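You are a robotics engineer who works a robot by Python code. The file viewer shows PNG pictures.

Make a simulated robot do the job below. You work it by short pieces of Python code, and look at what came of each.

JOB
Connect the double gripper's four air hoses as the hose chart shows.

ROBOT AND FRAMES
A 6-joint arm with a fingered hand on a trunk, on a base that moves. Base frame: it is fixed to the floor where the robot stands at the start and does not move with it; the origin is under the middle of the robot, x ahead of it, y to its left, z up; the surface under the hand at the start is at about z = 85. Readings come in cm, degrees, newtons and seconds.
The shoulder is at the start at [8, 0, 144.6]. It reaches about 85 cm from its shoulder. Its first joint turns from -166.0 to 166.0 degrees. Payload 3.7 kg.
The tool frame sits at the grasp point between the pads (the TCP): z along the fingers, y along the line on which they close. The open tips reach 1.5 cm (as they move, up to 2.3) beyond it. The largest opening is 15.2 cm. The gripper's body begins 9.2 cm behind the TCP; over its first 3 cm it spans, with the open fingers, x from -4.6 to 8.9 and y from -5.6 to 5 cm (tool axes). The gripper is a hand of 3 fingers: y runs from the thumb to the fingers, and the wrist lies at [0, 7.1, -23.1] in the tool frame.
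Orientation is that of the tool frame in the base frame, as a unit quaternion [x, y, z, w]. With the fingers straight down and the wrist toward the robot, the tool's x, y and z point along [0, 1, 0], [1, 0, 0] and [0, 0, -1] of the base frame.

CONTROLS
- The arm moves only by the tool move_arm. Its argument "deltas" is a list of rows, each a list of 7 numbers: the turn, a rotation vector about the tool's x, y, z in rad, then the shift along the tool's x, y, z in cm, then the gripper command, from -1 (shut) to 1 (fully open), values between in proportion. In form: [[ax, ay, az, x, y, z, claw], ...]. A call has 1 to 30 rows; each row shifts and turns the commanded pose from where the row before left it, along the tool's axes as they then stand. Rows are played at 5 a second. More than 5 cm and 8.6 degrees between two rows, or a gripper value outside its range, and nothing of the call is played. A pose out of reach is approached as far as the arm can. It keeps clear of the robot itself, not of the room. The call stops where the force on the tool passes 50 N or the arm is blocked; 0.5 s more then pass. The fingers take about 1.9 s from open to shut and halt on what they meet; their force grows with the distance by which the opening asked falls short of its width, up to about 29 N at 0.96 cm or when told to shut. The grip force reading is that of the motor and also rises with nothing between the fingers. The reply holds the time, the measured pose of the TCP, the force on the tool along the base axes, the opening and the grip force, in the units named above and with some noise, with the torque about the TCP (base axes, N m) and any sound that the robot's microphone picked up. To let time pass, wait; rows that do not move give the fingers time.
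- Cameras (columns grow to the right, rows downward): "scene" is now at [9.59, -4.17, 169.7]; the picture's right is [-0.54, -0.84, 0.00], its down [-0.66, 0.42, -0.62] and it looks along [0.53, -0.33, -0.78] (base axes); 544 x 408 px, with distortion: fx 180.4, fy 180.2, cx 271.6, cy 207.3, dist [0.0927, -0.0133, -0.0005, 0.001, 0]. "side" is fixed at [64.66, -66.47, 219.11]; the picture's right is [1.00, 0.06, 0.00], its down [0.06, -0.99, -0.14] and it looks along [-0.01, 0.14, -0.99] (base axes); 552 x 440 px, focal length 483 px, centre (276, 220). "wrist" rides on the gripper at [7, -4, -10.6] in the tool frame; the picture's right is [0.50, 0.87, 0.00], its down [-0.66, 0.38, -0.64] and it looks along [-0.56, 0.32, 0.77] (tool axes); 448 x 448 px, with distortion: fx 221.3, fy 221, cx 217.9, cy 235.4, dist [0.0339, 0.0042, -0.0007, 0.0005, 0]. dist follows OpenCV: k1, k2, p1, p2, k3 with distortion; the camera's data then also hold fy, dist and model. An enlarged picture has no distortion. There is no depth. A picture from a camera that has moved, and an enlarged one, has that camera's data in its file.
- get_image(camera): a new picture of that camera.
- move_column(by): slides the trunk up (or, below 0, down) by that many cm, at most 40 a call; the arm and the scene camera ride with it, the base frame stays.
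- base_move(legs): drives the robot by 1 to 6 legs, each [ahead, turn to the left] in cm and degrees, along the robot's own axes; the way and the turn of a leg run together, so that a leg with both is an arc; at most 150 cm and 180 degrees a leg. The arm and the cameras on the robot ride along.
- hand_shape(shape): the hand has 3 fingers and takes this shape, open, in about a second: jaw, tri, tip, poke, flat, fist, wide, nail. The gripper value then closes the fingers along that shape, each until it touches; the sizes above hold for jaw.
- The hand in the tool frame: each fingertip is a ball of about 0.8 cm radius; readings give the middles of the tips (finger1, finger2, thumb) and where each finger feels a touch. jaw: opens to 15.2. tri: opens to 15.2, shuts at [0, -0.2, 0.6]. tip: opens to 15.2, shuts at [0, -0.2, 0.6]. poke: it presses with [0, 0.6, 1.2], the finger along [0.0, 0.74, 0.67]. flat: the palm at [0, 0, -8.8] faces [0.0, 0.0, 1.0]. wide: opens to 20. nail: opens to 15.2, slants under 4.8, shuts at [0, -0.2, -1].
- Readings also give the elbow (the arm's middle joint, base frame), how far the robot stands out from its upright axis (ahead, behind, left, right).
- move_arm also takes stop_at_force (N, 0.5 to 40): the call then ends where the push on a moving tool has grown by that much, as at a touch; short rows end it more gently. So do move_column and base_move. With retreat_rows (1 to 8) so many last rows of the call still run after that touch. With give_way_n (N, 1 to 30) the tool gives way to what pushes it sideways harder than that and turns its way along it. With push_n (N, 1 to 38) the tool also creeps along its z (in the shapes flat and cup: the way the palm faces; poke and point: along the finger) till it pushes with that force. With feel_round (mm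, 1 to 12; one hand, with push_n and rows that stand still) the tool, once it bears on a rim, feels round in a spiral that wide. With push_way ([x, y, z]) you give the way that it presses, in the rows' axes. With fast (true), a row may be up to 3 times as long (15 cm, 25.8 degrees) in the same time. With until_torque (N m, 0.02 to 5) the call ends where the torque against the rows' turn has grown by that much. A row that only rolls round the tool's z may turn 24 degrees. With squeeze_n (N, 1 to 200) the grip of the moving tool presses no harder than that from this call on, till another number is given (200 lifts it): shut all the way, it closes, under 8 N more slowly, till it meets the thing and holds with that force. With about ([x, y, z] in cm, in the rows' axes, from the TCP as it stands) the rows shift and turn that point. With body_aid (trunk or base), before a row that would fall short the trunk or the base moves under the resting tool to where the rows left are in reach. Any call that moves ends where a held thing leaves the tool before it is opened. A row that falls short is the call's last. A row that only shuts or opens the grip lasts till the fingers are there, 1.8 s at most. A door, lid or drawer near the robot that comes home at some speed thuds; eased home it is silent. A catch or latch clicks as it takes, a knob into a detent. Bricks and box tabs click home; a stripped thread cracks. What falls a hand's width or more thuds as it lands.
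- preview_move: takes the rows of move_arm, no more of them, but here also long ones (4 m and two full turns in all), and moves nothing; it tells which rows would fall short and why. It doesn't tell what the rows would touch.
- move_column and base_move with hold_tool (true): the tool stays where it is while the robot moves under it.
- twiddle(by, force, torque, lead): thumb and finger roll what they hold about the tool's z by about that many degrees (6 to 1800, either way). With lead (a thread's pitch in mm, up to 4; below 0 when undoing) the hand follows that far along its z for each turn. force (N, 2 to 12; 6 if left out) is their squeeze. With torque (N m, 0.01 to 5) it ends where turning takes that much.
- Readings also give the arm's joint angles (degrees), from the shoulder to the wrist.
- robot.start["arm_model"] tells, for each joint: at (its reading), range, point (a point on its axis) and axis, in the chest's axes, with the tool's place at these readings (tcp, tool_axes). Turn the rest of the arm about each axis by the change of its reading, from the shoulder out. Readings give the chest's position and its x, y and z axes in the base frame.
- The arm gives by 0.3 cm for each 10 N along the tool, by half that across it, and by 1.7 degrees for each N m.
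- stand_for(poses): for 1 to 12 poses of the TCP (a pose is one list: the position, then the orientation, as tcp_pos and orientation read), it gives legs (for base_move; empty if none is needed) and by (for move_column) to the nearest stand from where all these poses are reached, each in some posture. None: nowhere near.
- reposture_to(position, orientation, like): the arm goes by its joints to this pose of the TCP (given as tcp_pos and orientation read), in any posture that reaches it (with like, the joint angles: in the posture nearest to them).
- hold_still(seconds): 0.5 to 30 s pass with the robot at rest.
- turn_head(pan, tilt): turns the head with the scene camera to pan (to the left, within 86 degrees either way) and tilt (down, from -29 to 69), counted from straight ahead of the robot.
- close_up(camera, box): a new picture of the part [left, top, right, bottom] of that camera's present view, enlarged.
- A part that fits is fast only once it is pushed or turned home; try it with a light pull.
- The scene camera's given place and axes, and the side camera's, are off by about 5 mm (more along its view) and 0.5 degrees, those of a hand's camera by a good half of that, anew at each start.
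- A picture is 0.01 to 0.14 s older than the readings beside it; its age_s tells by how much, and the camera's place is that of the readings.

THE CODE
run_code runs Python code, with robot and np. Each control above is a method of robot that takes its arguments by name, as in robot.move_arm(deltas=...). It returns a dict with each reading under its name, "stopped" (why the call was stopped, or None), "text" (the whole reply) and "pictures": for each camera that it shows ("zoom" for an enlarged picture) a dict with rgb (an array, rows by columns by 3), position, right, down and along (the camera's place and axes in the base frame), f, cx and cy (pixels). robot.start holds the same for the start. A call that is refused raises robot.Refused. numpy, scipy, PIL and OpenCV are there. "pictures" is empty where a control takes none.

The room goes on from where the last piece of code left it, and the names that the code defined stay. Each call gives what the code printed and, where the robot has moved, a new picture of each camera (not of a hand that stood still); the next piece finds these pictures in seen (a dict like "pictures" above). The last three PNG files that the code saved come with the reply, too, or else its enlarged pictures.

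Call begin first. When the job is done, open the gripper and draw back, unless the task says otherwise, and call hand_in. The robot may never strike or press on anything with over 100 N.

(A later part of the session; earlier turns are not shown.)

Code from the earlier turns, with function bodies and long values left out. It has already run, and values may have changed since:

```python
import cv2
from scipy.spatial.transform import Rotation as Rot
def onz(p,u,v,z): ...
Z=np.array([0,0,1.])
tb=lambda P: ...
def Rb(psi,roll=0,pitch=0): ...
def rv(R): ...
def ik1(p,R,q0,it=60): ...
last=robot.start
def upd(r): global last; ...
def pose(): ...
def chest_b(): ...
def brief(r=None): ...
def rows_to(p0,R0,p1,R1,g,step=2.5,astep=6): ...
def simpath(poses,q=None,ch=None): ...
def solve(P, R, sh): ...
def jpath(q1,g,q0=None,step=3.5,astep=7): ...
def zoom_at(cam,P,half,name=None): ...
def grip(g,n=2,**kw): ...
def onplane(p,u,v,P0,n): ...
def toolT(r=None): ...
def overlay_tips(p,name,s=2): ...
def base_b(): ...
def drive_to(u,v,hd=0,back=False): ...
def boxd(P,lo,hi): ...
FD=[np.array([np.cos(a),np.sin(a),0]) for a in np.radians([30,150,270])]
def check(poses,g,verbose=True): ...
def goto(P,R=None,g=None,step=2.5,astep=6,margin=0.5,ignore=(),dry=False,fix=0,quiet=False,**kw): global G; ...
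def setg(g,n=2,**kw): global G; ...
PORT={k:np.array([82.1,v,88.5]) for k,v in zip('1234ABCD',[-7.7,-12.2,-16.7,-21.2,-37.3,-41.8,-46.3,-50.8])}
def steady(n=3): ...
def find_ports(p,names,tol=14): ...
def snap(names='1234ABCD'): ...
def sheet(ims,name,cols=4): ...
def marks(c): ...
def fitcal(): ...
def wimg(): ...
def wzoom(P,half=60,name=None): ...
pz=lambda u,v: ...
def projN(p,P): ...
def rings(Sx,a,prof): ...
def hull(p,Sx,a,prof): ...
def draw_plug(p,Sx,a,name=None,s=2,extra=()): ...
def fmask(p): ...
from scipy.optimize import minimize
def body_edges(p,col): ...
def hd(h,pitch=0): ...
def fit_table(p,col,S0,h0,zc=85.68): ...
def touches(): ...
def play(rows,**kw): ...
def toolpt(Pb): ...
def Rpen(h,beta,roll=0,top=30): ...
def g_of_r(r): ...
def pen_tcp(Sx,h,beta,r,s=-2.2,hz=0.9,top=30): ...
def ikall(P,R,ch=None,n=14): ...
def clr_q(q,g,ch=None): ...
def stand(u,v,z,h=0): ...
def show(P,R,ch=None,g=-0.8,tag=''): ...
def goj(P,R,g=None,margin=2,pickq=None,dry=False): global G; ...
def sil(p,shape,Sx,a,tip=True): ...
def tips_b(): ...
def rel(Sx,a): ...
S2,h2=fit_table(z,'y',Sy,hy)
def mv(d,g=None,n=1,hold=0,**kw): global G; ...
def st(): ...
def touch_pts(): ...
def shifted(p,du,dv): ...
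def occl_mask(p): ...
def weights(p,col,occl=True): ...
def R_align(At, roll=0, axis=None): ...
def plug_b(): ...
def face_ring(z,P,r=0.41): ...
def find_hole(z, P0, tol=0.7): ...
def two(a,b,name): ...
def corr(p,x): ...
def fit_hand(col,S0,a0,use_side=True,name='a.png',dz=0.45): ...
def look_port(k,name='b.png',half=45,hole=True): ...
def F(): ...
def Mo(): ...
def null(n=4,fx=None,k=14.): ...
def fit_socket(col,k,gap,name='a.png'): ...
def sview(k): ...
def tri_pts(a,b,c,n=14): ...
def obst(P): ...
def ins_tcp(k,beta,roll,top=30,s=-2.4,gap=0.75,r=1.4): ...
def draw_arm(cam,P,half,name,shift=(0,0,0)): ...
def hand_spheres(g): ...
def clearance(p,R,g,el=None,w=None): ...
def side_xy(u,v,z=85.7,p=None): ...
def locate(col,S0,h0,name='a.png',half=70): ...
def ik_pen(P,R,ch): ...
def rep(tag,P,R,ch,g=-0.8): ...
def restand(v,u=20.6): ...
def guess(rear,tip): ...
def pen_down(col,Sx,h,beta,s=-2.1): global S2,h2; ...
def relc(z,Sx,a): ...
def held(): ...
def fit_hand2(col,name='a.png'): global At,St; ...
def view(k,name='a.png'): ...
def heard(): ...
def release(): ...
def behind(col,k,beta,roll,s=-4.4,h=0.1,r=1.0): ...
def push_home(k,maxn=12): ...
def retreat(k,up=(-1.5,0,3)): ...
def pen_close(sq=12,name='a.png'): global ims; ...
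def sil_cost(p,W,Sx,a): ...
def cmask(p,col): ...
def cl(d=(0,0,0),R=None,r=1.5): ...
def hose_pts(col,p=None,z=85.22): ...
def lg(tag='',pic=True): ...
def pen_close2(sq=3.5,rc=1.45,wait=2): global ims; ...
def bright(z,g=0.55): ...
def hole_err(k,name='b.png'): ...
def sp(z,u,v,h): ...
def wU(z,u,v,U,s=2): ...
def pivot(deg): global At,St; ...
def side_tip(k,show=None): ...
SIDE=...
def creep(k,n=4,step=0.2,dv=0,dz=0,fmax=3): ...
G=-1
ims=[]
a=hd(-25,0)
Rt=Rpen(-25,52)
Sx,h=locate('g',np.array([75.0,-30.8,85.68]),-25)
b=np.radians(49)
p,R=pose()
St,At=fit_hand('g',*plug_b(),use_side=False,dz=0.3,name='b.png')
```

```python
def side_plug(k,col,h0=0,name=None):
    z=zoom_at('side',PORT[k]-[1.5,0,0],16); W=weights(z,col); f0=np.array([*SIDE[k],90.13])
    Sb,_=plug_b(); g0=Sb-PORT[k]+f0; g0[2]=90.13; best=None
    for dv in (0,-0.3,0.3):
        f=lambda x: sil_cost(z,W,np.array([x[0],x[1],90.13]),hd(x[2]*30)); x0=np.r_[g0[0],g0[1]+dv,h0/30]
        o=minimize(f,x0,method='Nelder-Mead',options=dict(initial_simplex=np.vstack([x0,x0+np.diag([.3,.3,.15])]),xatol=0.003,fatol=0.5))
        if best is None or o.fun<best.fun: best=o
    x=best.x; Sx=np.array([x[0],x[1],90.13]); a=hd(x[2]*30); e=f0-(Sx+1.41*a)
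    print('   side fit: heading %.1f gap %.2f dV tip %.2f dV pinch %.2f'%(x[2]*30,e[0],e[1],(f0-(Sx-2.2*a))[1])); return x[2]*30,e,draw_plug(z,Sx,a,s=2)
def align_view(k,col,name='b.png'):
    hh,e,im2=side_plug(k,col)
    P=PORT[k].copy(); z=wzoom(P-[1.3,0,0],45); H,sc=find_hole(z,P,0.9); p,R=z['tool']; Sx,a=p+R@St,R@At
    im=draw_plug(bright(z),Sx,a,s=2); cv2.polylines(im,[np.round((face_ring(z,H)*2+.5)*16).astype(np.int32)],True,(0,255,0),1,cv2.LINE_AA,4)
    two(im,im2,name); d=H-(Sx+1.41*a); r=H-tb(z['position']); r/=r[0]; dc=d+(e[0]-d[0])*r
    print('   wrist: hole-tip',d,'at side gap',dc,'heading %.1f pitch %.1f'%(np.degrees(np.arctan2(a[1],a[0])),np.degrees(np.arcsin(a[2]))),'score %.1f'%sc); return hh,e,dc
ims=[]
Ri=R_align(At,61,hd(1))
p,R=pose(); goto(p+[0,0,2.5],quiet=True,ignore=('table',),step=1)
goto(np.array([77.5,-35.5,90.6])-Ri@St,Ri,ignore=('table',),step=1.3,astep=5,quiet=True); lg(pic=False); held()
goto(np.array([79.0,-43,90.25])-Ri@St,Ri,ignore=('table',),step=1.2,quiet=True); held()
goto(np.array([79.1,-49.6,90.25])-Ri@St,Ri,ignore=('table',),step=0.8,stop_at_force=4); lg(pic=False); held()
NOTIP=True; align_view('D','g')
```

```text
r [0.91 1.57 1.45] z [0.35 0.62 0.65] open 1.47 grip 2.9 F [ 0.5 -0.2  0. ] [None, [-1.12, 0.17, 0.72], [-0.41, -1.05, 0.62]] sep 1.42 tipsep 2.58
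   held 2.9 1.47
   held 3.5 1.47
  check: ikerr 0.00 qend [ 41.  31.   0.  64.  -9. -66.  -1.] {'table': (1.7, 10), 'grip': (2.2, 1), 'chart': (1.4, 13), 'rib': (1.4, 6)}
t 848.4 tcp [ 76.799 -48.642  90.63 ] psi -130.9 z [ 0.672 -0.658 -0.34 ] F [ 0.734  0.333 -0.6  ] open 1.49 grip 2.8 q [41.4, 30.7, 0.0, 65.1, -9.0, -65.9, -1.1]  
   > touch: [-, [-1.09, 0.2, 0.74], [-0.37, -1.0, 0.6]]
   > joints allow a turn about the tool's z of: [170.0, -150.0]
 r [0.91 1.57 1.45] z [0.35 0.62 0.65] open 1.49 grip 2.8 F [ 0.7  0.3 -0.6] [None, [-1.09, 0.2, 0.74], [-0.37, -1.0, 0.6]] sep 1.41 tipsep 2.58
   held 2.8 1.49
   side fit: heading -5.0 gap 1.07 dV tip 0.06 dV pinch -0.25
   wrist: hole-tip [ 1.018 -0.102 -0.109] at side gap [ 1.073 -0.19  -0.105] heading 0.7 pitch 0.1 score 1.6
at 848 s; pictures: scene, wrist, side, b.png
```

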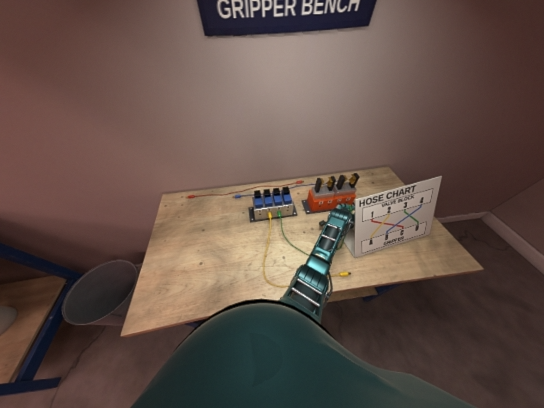

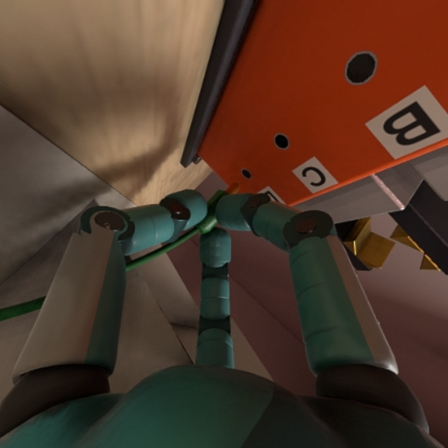

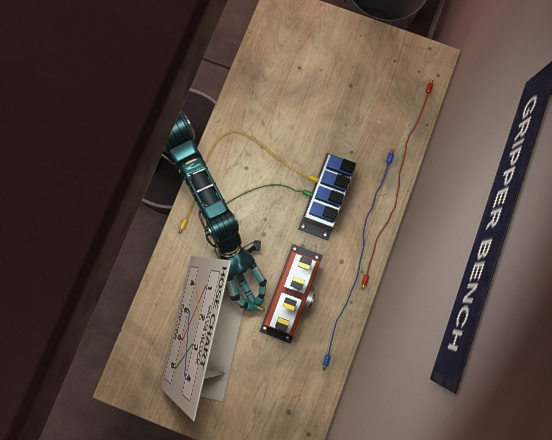

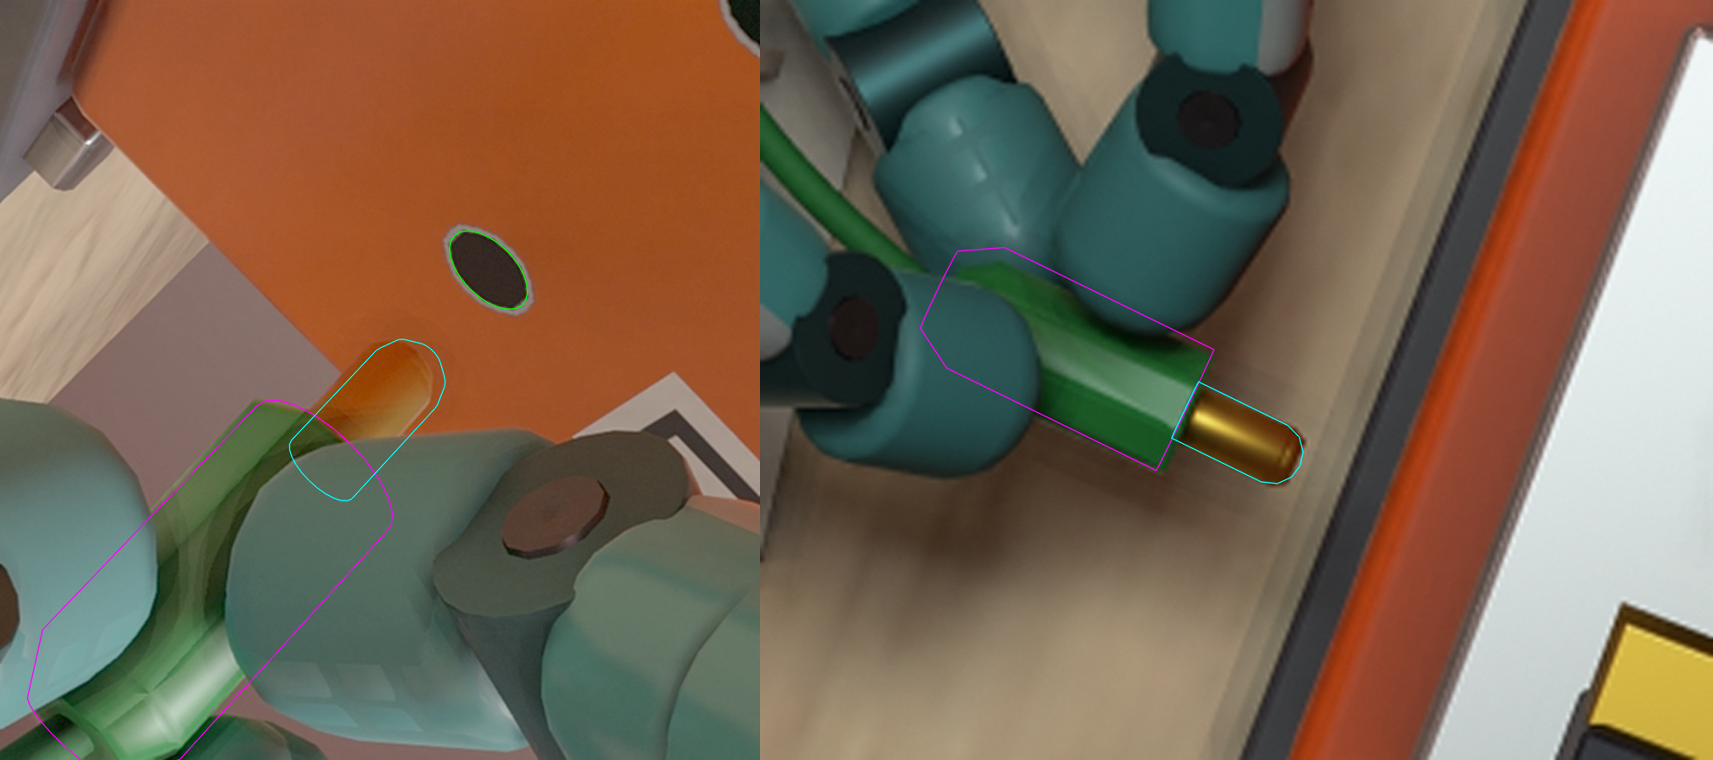

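```python
pivot(-2.6); p,R=pose(); tip=p+R@(St+1.41*At); print(R@At)
for dh in (3,5):
  for dr in (0,3,5):
    Q=Rot.from_euler('z',dh,degrees=True).as_matrix()@Rot.from_rotvec(np.radians(-dr)*(R@At)).as_matrix(); R2=Q@R; p2=tip-R2@(St+1.41*At)
    print(dh,dr,end=' '); cl(p2-p+[0.5,0,0],R2,1.4)
two(zoom_at('side',[66,-42,95],30)['rgb'],zoom_at('scene',[64,-42,95],22)['rgb'],'a.png')
```

```text
[ 1.    -0.025 -0.019]
3 0 clear [ 0.4 -0.2  0. ] 0.0 {'table': (1.8, 10), 'grip': (2.1, 1), 'chart': (0.6, 13), 'rib': (1.5, 10)}
3 3 clear [ 0.4 -0.2 -0.1] 0.0 {'table': (1.5, 15), 'grip': (2.1, 1), 'chart': (1.2, 13), 'rib': (1.3, 10)}
3 5 clear [ 0.4 -0.2 -0.1] 0.0 {'table': (1.0, 15), 'grip': (2.1, 1), 'chart': (1.5, 13), 'rib': (1.2, 10)}
5 0 clear [ 0.4 -0.3  0. ] 0.0 {'table': (1.8, 10), 'grip': (2.3, 1), 'chart': (0.0, 13), 'rib': (1.2, 10)}
5 3 clear [ 0.4 -0.3 -0.1] 0.0 {'table': (1.5, 15), 'grip': (2.3, 1), 'chart': (0.6, 13), 'rib': (1.0, 10)}
5 5 clear [ 0.4 -0.3 -0.1] 0.0 {'table': (1.0, 15), 'grip': (2.3, 1), 'chart': (0.9, 13), 'rib': (0.9, 10)}
at 848 s; pictures: a.png
```

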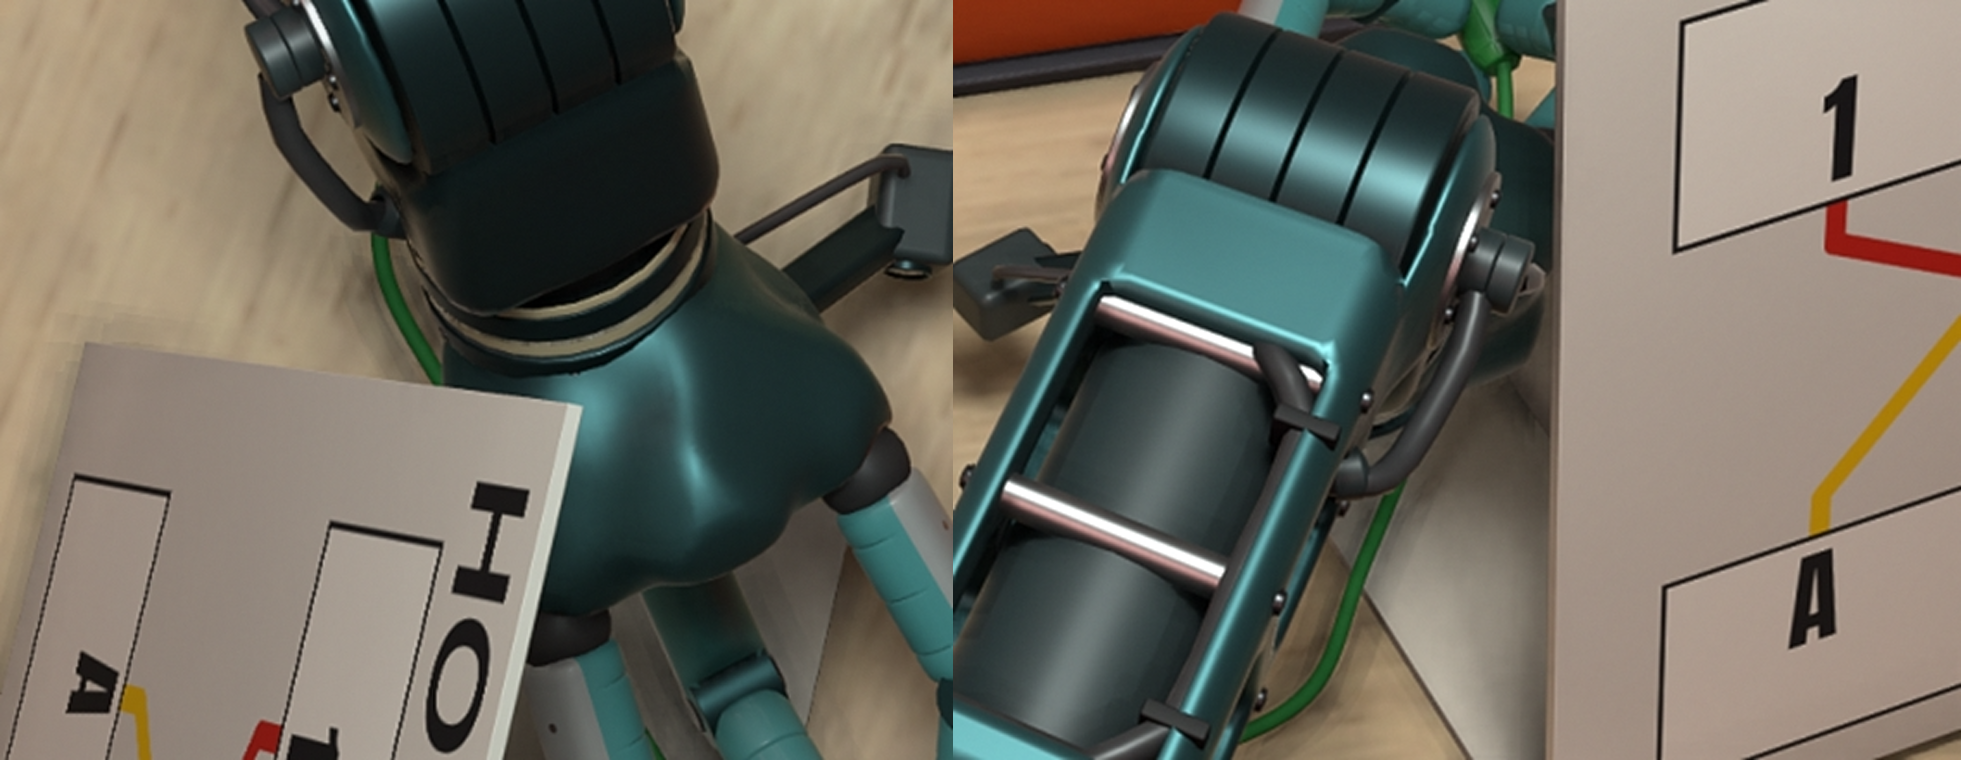

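```python
Q=Rot.from_euler('zy',[4,-1.5],degrees=True).as_matrix()@Rot.from_rotvec(np.radians(-4.0)*(R@At)).as_matrix(); R2=Q@R; p2=tip+[0.55,0.0,0]-R2@(St+1.41*At)
goto(p2,R2,step=0.2,astep=1.2,ignore=('table',),margin=0.4,stop_at_force=3); lg(pic=False); held()
align_view('D','g')
```

```text
check: ikerr 0.01 qend [ 42.  30.   0.  63.  -8. -59.  -6.] {'table': (1.0, 15), 'grip': (2.2, 1), 'chart': (1.1, 13), 'rib': (1.2, 10)}
t 849.7 tcp [ 77.239 -48.778  90.4  ] psi -127.8 z [ 0.721 -0.632 -0.286] F [ 0.52   0.686 -0.7  ] open 1.49 grip 3.2 q [42.4, 30.0, 0.0, 63.3, -8.3, -59.4, -5.8]  
   > touch: [-, [-1.19, 0.19, 0.71], [-0.41, -0.97, 0.61]]
   > joints allow a turn about the tool's z of: [170.0, -140.0]
 r [0.91 1.57 1.45] z [0.35 0.62 0.65] open 1.49 grip 3.2 F [ 0.5  0.7 -0.7] [None, [-1.19, 0.19, 0.71], [-0.41, -0.97, 0.61]] sep 1.40 tipsep 2.58
   held 3.2 1.49
   side fit: heading -1.9 gap 0.52 dV tip 0.12 dV pinch 0.01
   wrist: hole-tip [0.418 0.12  0.087] at side gap [ 0.522 -0.032  0.109] heading 2.4 pitch 0.1 score 1.5
at 850 s; pictures: scene, wrist, side, b.png
```

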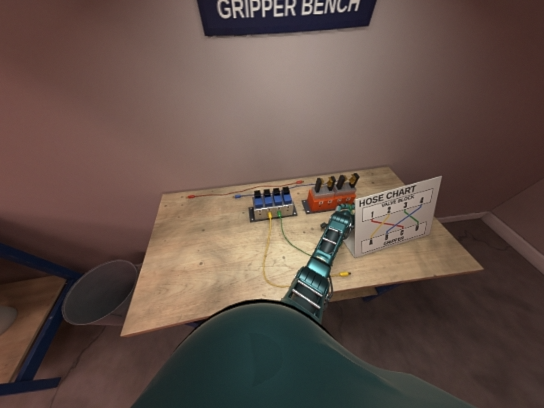

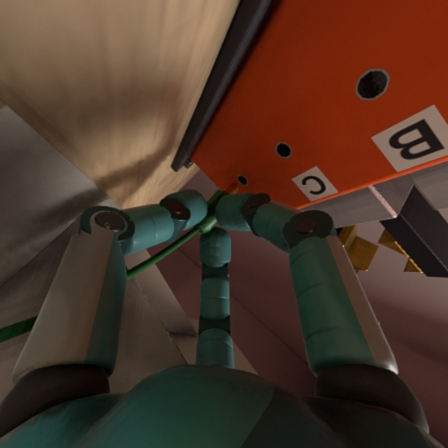

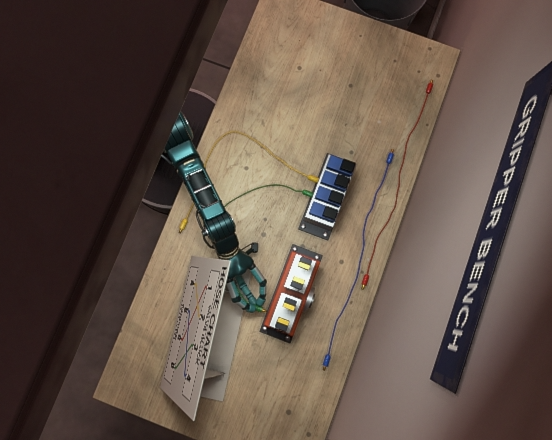

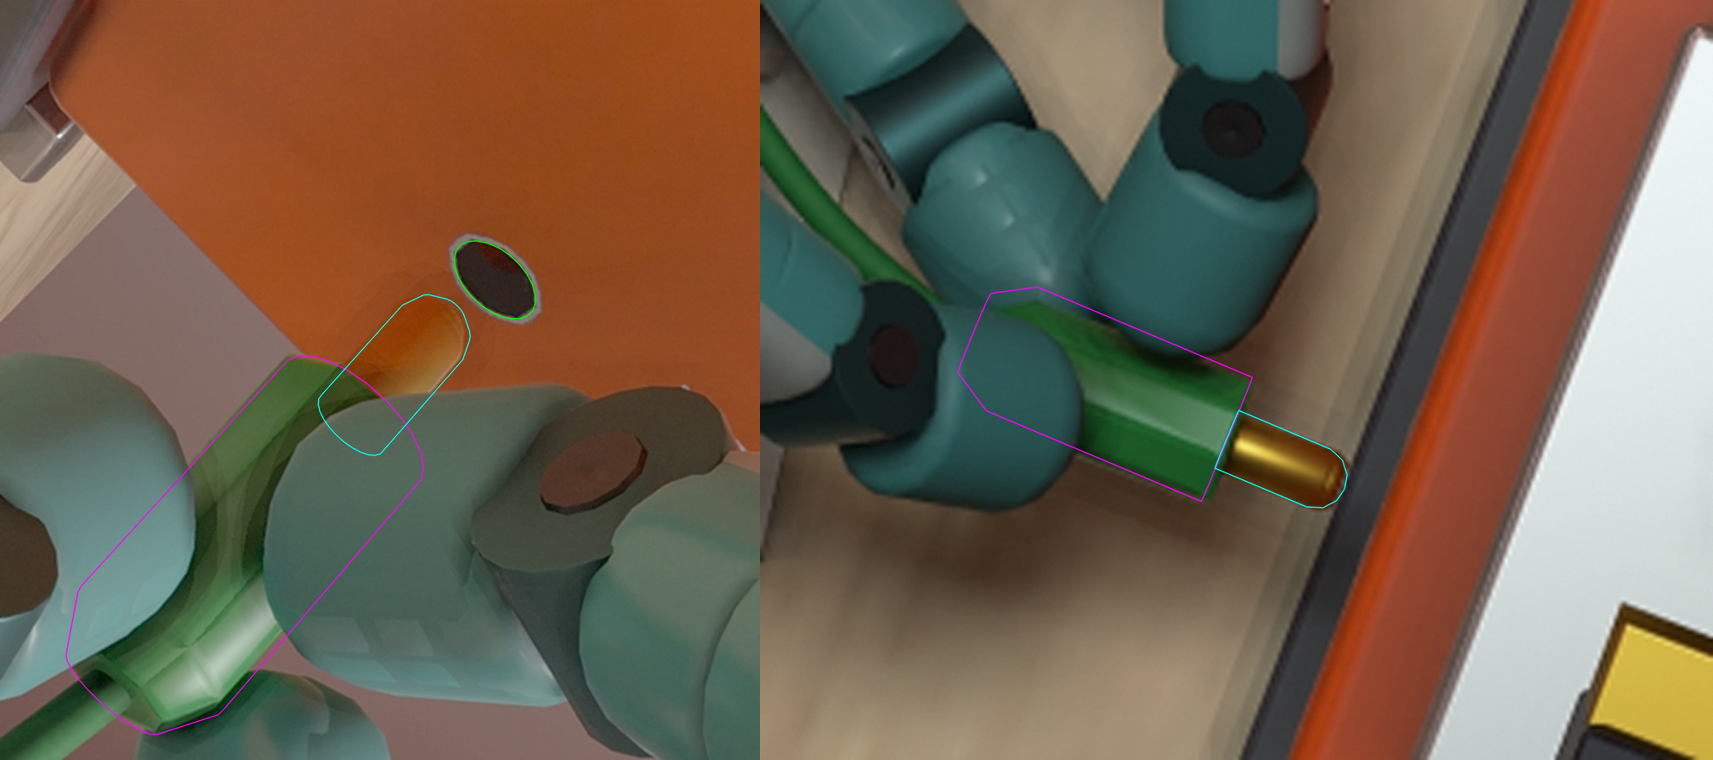

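```python
p,R=pose(); ds=[[0.15,0.02,0.09]]+[[0.15,-0.005,0]]*7
rows=[[0,0,0,*[float(x) for x in R.T@np.array(d)],float(G)] for d in ds]+[[0,0,0,0,0,0,float(G)]]*2
play(rows,stop_at_force=6); print(last['stopped'],pose()[0]-p); lg(pic=False); print(heard()); side_tip('D'); view('D')
```

```text
stopped in row 9: the held thing left the tool; the commanded pose is now the measured one [0.981 0.012 0.13 ]
 r [1.42 1.47 1.45] z [0.55 0.58 0.65] open 1.45 grip 0.1 F [ 0.7 -0.1  0.3] [None, None, None] sep 0.00 tipsep 2.49
[]
no brass
at 852 s; pictures: scene, wrist, side, a.png
```

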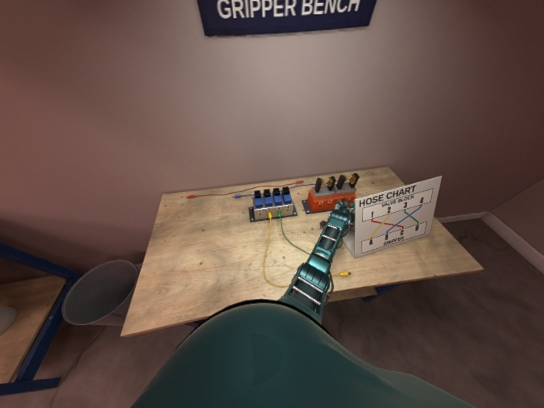

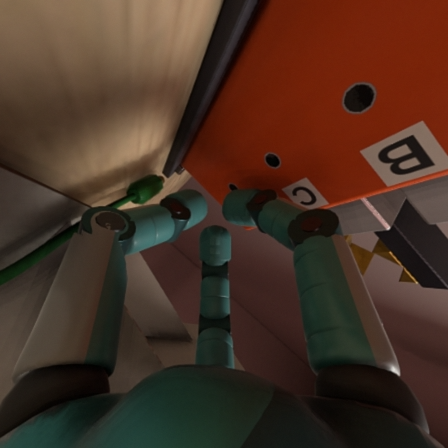

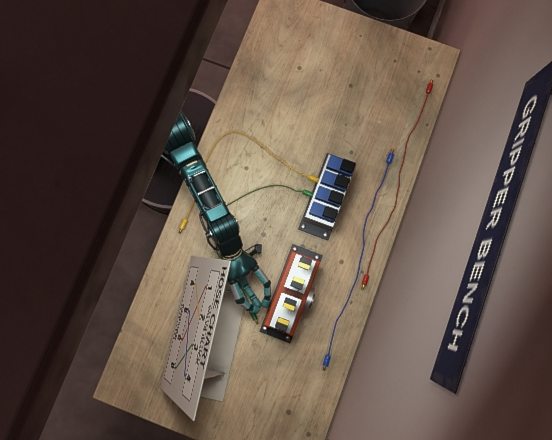

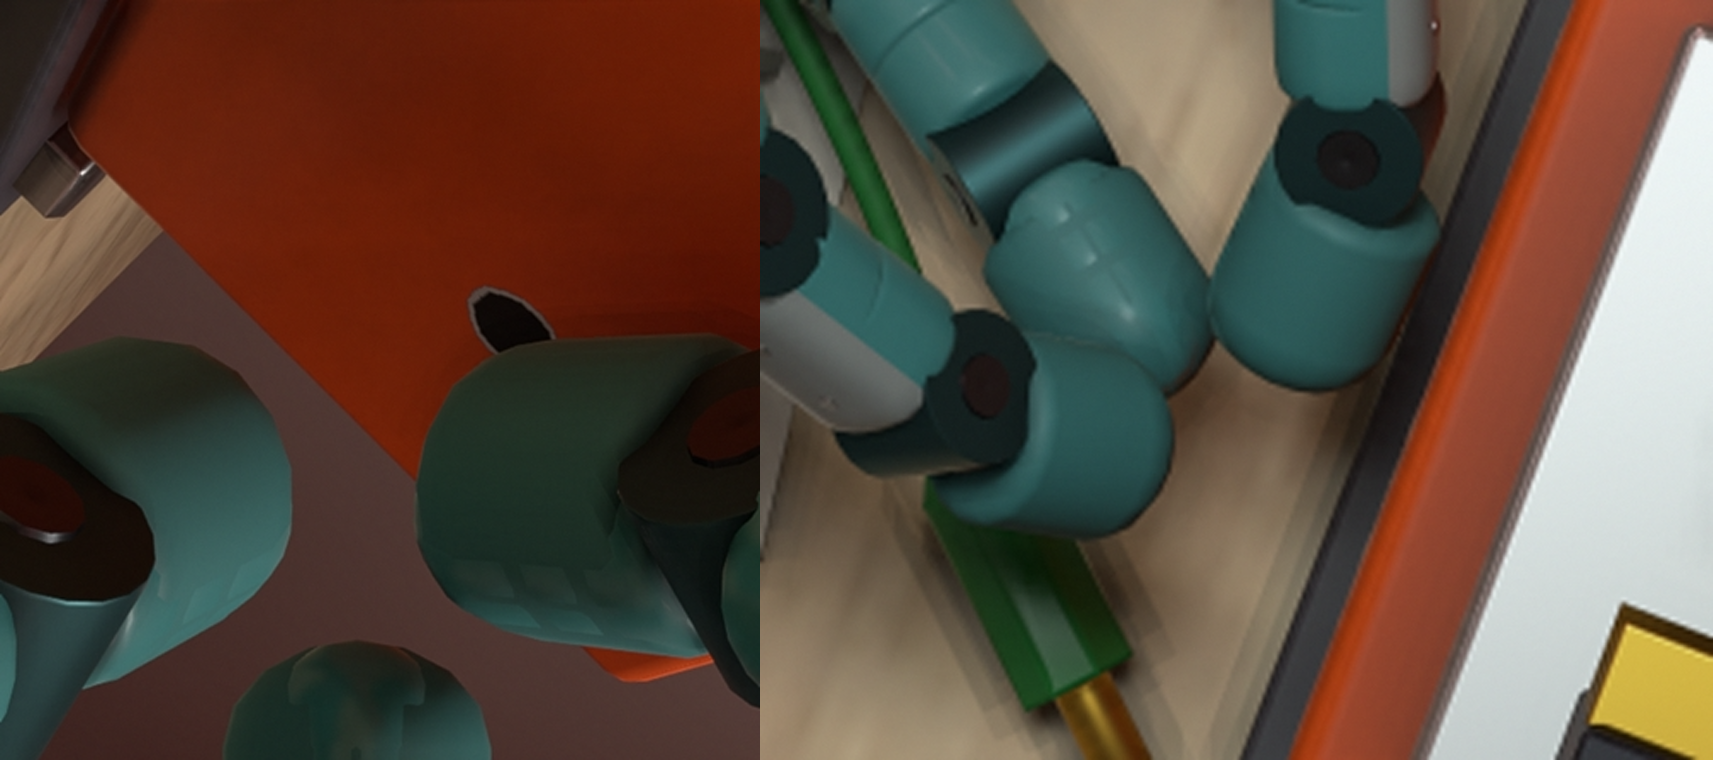

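```python
p,R=pose()
goto(p+[-1.0,2,0.3],ignore=('table',),margin=0.2,quiet=True,squeeze_n=6)
goto(p+[-1.6,8,1.5],ignore=('table',),margin=0.3,quiet=True)
goto(p+[-4,16,5],ignore=('table',),margin=0.3,quiet=True,g=g_of_r(3.5))
# find a hand pose whose camera faces the orange block from near (71,-36,93)
camt=np.array([7,-4,-10.6]); best=[]
for hh in (-60,-40,-20,0):
  for be in (20,30,45):
    for ro in (0,20,40,-20):
      R2=Rpen(hh,be,ro)
      for C in ([70,-33,95],[68,-33,97],[71,-30,95]):
        P=np.array(C,float)-R2@camt; al=R2@np.array([-0.56,0.32,0.77])
        q=ik_pen(P,R2,chest_b())
        if q is None: continue
        m=min(v[0] for v in clr_q(q,g_of_r(3.5)).values())
        ang=[np.degrees(np.arccos(al@(X-C)/np.linalg.norm(X-C))) for X in (np.array([81,-30.7,85.8]),np.array([81,-56,85.8]),PORT['A'],PORT['D'])]
        if m>1.5 and max(ang)<48: best.append((round(max(ang)),hh,be,ro,C,round(m,1)))
print(sorted(best)[:10])
```

```text
code150:16: RuntimeWarning: invalid value encountered in arccos
  ang=[np.degrees(np.arccos(al@(X-C)/np.linalg.norm(X-C))) for X in (np.array([81,-30.7,85.8]),np.array([81,-56,85.8]),PORT['A'],PORT['D'])]
[]
at 855 s; pictures: scene, wrist, side
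```

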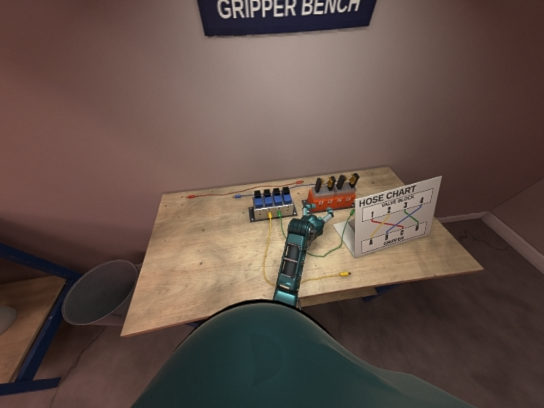

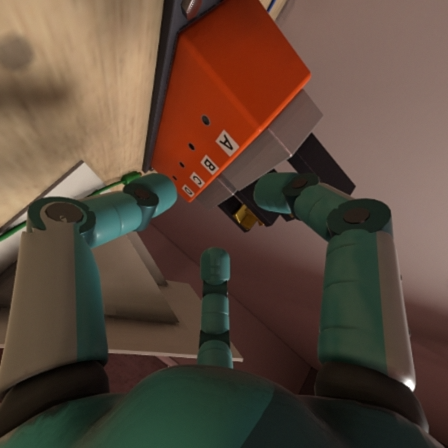

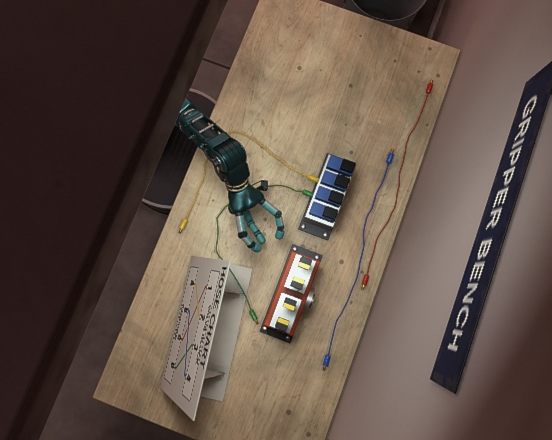

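```python
goto([74.5,-34.5,90],Rpen(-20,40,5),g=g_of_r(3.2),ignore=('table',)); steady(1)
HH={}; ZS={}
for k in 'ABCD':
    z=wzoom(PORT[k],30); ZS[k]=z; HH[k]=find_hole(z,PORT[k].copy(),0.9); print(k,HH[k],tb(z['position']))
zl=wzoom(np.array([80.9,-30.7,85.6]),25); zr=wzoom(np.array([80.9,-56,85.6]),25)
two(bright(zl)['rgb'],bright(zr)['rgb'],'a.png'); sheet([bright(ZS[k])['rgb'] for k in 'ABCD'],'b.png',4)
```

```text
check: ikerr 0.00 qend [ 46.  23.   0.  85.  38. -96.  26.] {'table': (2.2, 8), 'grip': (3.7, 0)}
t 857.8 tcp [ 74.42  -34.647  89.98 ] psi -155.0 z [ 0.701 -0.314 -0.64 ] F [ 0.382  0.119 -0.2  ] open 4.9 grip 0.1 q [45.7, 22.9, 0.0, 85.0, 37.5, -96.6, 26.3]  
   > joints allow a turn about the tool's z of: [130.0, -200.0]
A (array([ 81.35 , -36.516,  90.144]), 0.9869152903556824) [ 71.793 -25.027  99.566]
B (array([ 81.35 , -40.462,  90.211]), 0.3110526502132416) [ 71.793 -25.027  99.566]
C (array([ 81.35 , -45.016,  90.647]), 0.20229436457157135) [ 71.793 -25.027  99.566]
D (array([ 81.35 , -50.009,  90.32 ]), 0.1927662342786789) [ 71.793 -25.027  99.566]
at 858 s; pictures: scene, wrist, side, a.png, b.png
```

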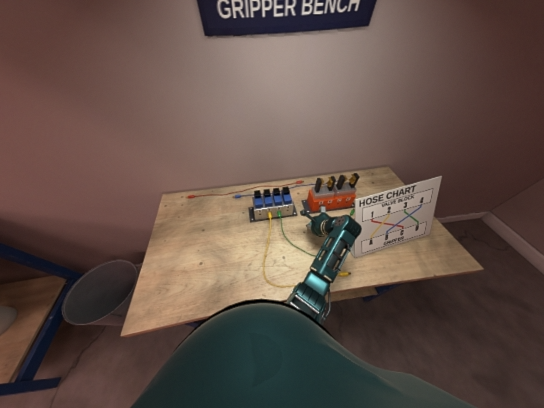

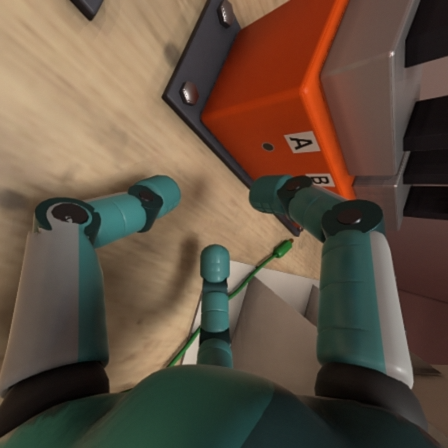

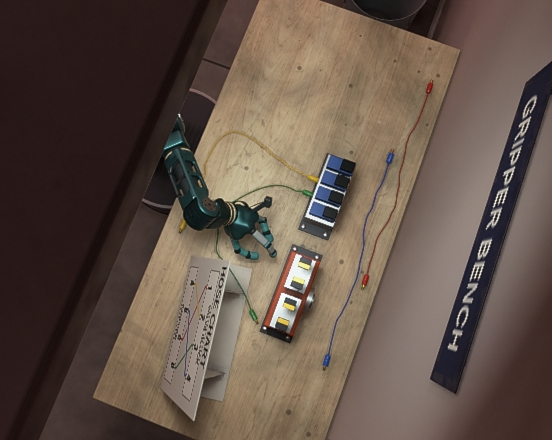

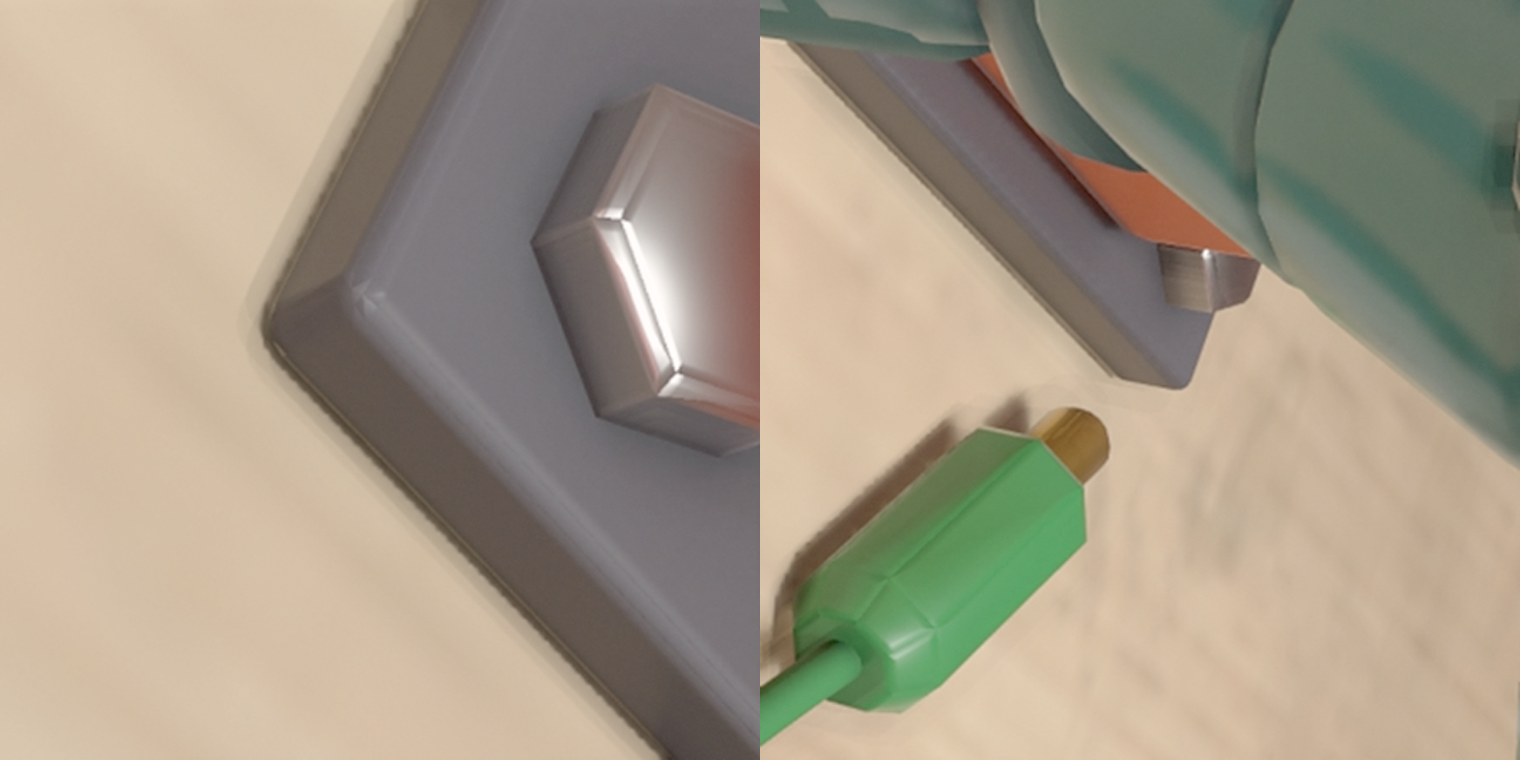

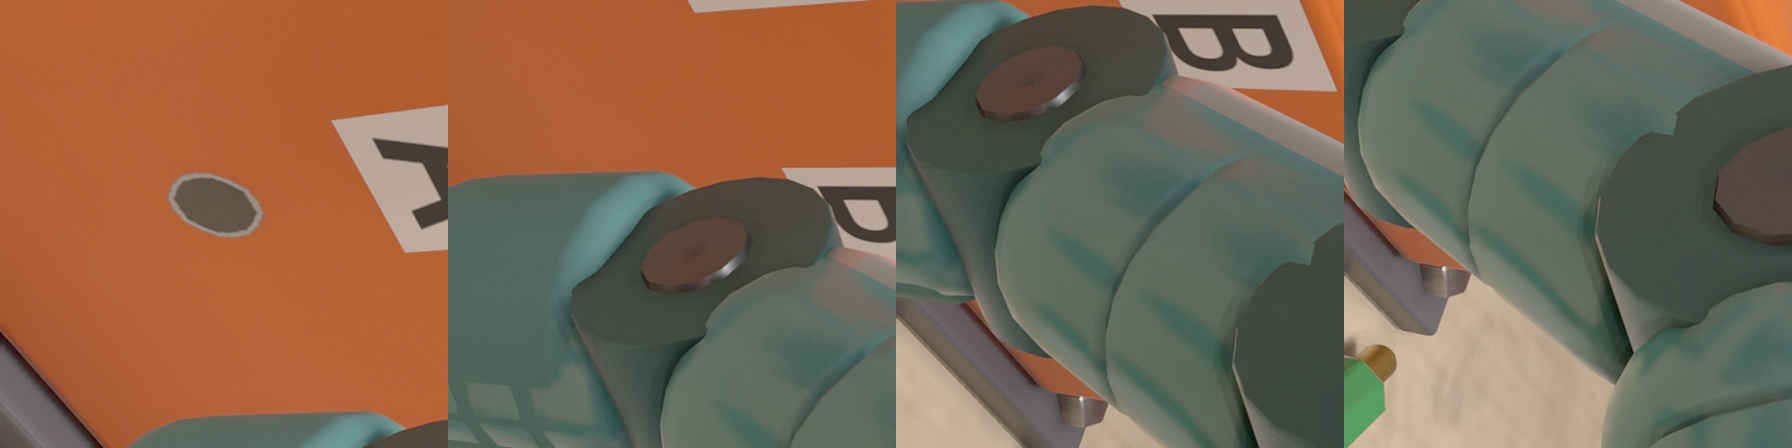

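```python
kk=760/448
def wz(z,u,v,h): return tb(onz(z,(u+.5)/kk-.5,(v+.5)/kk-.5,h))
print('left corner top',wz(zl,352,298,85.8),'bottom',wz(zl,263,335,85.0),'right top',wz(zr,1187-760,394,85.8),'bottom',wz(zr,1113-760,378,85.0))
goto([70.5,-38.5,89],Rpen(-55,38,5),g=g_of_r(3.2),ignore=('table',)); steady(1)
for k in 'ABCD':
    z=wzoom(PORT[k],30); ZS[k]=z; HH[k]=find_hole(z,PORT[k].copy(),0.9); print(k,HH[k],tb(z['position']))
zl=wzoom(np.array([80.9,-30.7,85.6]),25); zr=wzoom(np.array([80.9,-56,85.6]),25)
two(bright(zl)['rgb'],bright(zr)['rgb'],'a.png'); sheet([bright(ZS[k])['rgb'] for k in 'ABCD'],'b.png',4)
```

```text
left corner top [ 80.933 -30.362  85.8  ] bottom [ 80.999 -30.401  85.   ] right top [ 81.041 -56.634  85.8  ] bottom [ 81.065 -56.671  85.   ]
  check: ikerr 0.00 qend [ 41.  15.   0.  94.  23. -76.  58.] {'table': (1.3, 8), 'grip': (4.6, 0)}
t 859.8 tcp [ 70.407 -38.442  88.98 ] psi 170.8 z [ 0.411 -0.673 -0.615] F [0.823 0.047 0.5  ] open 4.9 grip 0.2 q [41.1, 14.6, 0.0, 94.1, 23.3, -75.9, 58.2]  
   > joints allow a turn about the tool's z of: [80.0, -250.0]
A (array([ 81.35 , -36.173,  90.637]), 0.004882413893938065) [ 73.244 -28.905  98.448]
B (array([ 81.35 , -40.794,  90.137]), 0.752797544002533) [ 73.244 -28.905  98.448]
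C (array([ 81.35 , -45.256,  90.161]), 0.7622743248939514) [ 73.244 -28.905  98.448]
D (array([ 81.35 , -49.765,  90.171]), 0.6247679591178894) [ 73.244 -28.905  98.448]
at 860 s; pictures: scene, wrist, side, a.png, b.png
```

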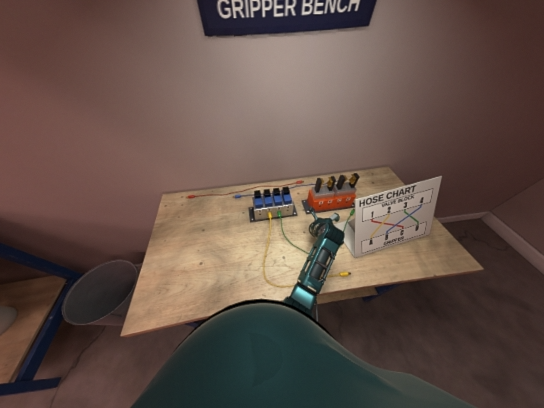

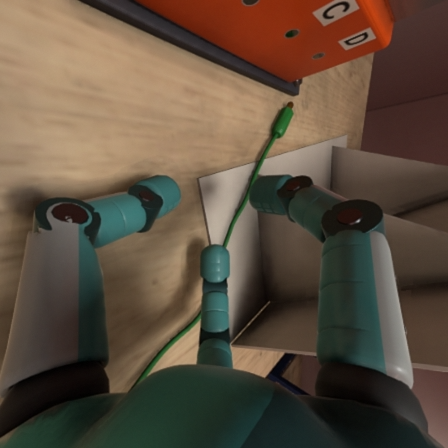

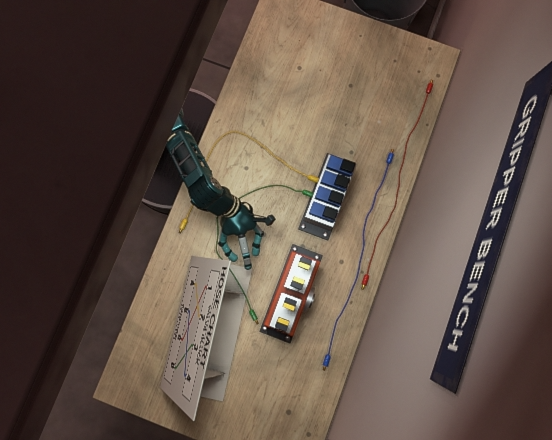

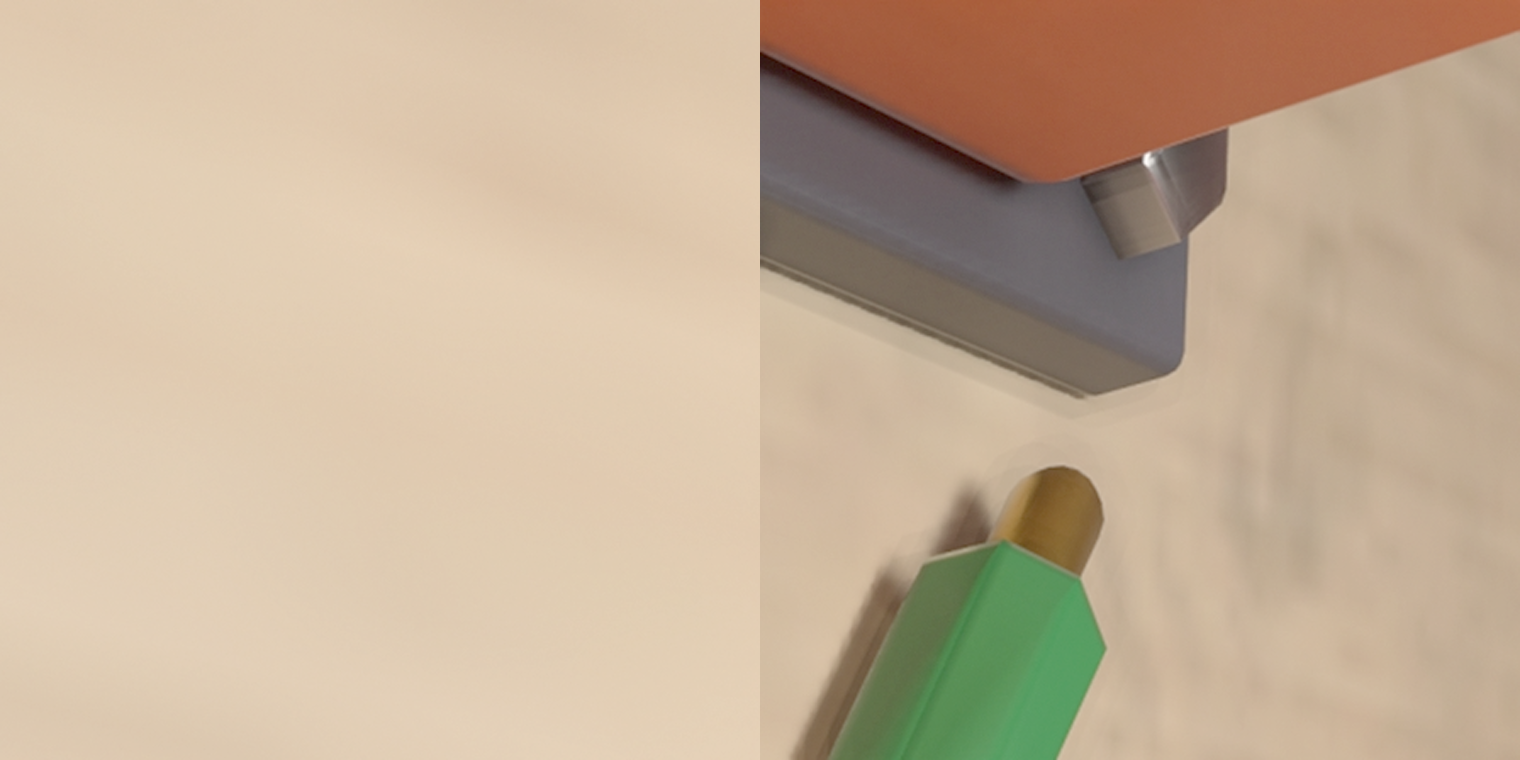

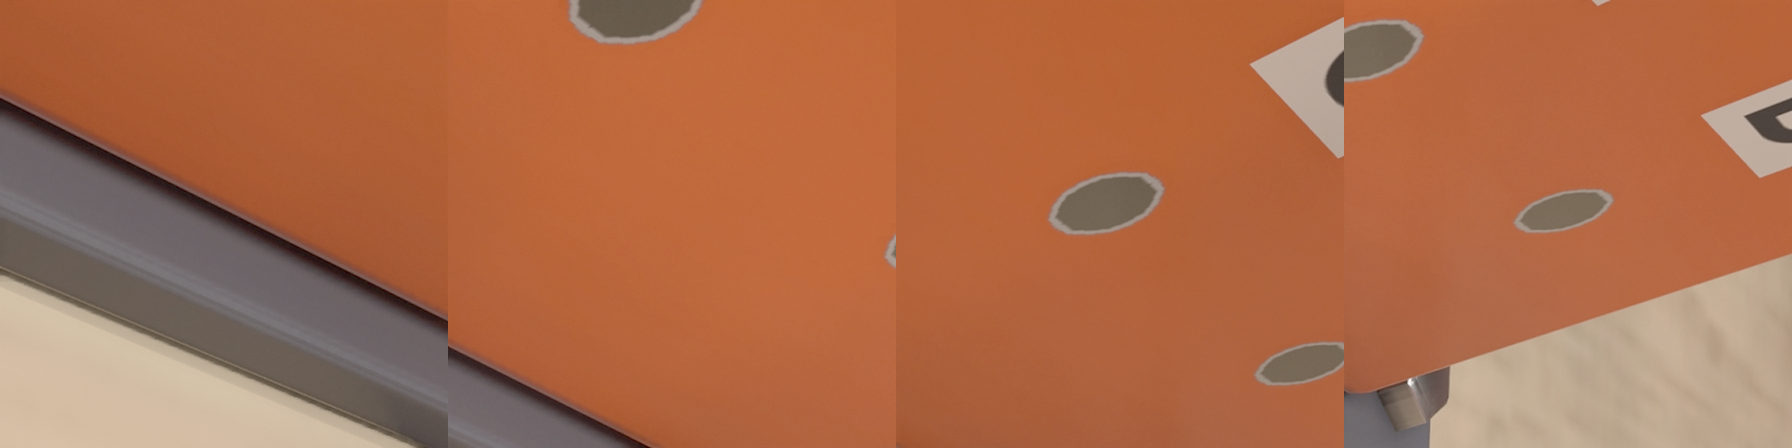

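```python
SIDE.update({'D':(81.90,-50.56),'C':(81.93,-46.11),'B':(81.95,-41.67),'A':(81.97,-37.22)})
goto([69,-30,97],Rpen(-55,45,5),g=g_of_r(2.5),ignore=('table',),quiet=True)
goj([62,-25,96],Rb(100))
NOTIP=False; w=wimg(); H=hose_pts('g',w)
for v in (-36,-34,-31,-29,-27,-25,-22):
    s=H[(abs(H[:,1]-v)<0.5)&(H[:,0]>55)&(H[:,0]<68)]; print(v,len(s),np.median(s[:,0]) if len(s) else None)
```

```text
goj [  41.   19.    0.  118.   31. -106.  146.] {'chart': (7.6, 15)}
t 864.4 tcp [ 62.018 -25.061  95.91 ] psi 99.8 z [-0.001  0.003 -1.   ] F [-0.042 -0.537  0.5  ] open 3.56 grip 0.1 q [41.4, 19.2, 0.0, 117.4, 31.4, -106.1, 146.5]  
   > joints allow a turn about the tool's z of: [30.0, -20.0]
-36 64 60.72941743047391
-34 49 59.96020556121921
-31 36 58.509041280018366
-29 36 58.90321089252725
-27 37 59.46440764381546
-25 34 60.872267811310195
-22 34 63.22607103267406
at 864 s; pictures: scene, wrist, side
```

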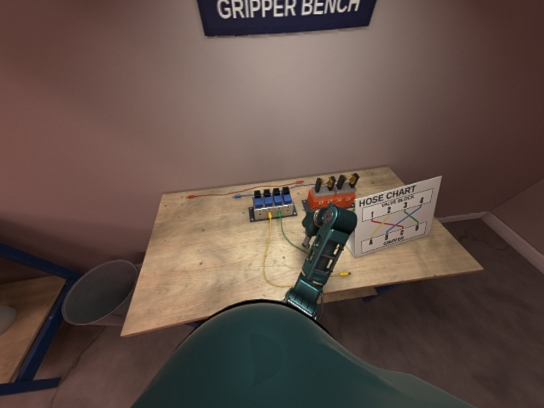

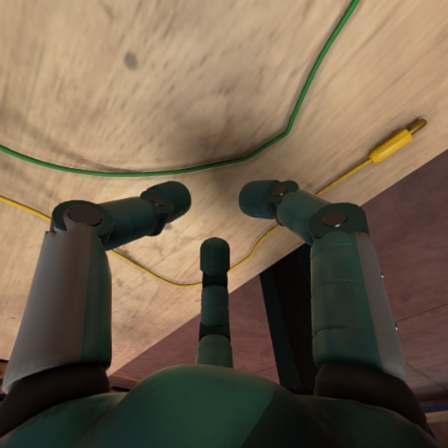

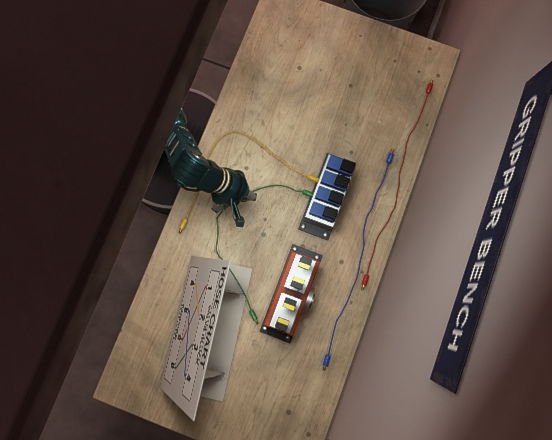

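```python
def drag_green(v0=-28.7,u0=59.0,dv=21.5):
    global G
    goto([u0,v0,89],Rb(86),g=g_of_r(2.2),quiet=True,ignore=('table',))
    steady(1); w=wimg(); H=hose_pts('g',w); s=H[(abs(H[:,1]-w['tool'][0][1])<1.0)&(H[:,0]>55)&(H[:,0]<66)]; u=np.median(s[:,0]); d=u-w['tool'][0][0]; print(u,d)
    mv([d+0.1,0,-1.9],n=3,hold=1)
    mv([0,0,-1.0],n=8,stop_at_force=3); print(last['stopped'] is not None,pose()[0],F())
    G=-1; upd(robot.move_arm(deltas=[[0,0,0,0,0,0,-1]]*7,squeeze_n=6,push_n=2)); print(pose()[0],touch_pts())
    p,R=pose(); P=np.array([59.3,p[1]+dv,p[2]]); goto(P,Rb(103),dry=True)
    upd(robot.move_arm(deltas=rows_to(p,R,P,Rb(103),-1,0.9,2)[0],push_n=2)); print(pose()[0],F())
    p,R=pose(); goto(p+[2.5,-1,3.5],quiet=True,ignore=('table',)); goto([67,-12,97],Rb(108),quiet=True,ignore=('table',))
    zoom_at('side',[66,-28,86],80,'c.png')
drag_green()
```

```text
58.97006050219261 -0.09605915823014044
True [ 58.934 -28.776  86.59 ] [0.138 0.567 1.1  ]
[ 59.068 -28.839  86.77 ] [None, None, None]
  check: ikerr 0.00 qend [ 13.  -5.   0. 127.  17. -85. 158.] {'table': (0.4, 4), 'chart': (5.9, 15)}
[59.236 -7.284 86.85 ] [-0.036 -0.221  0.8  ]
at 879 s; pictures: scene, wrist, side, c.png
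```

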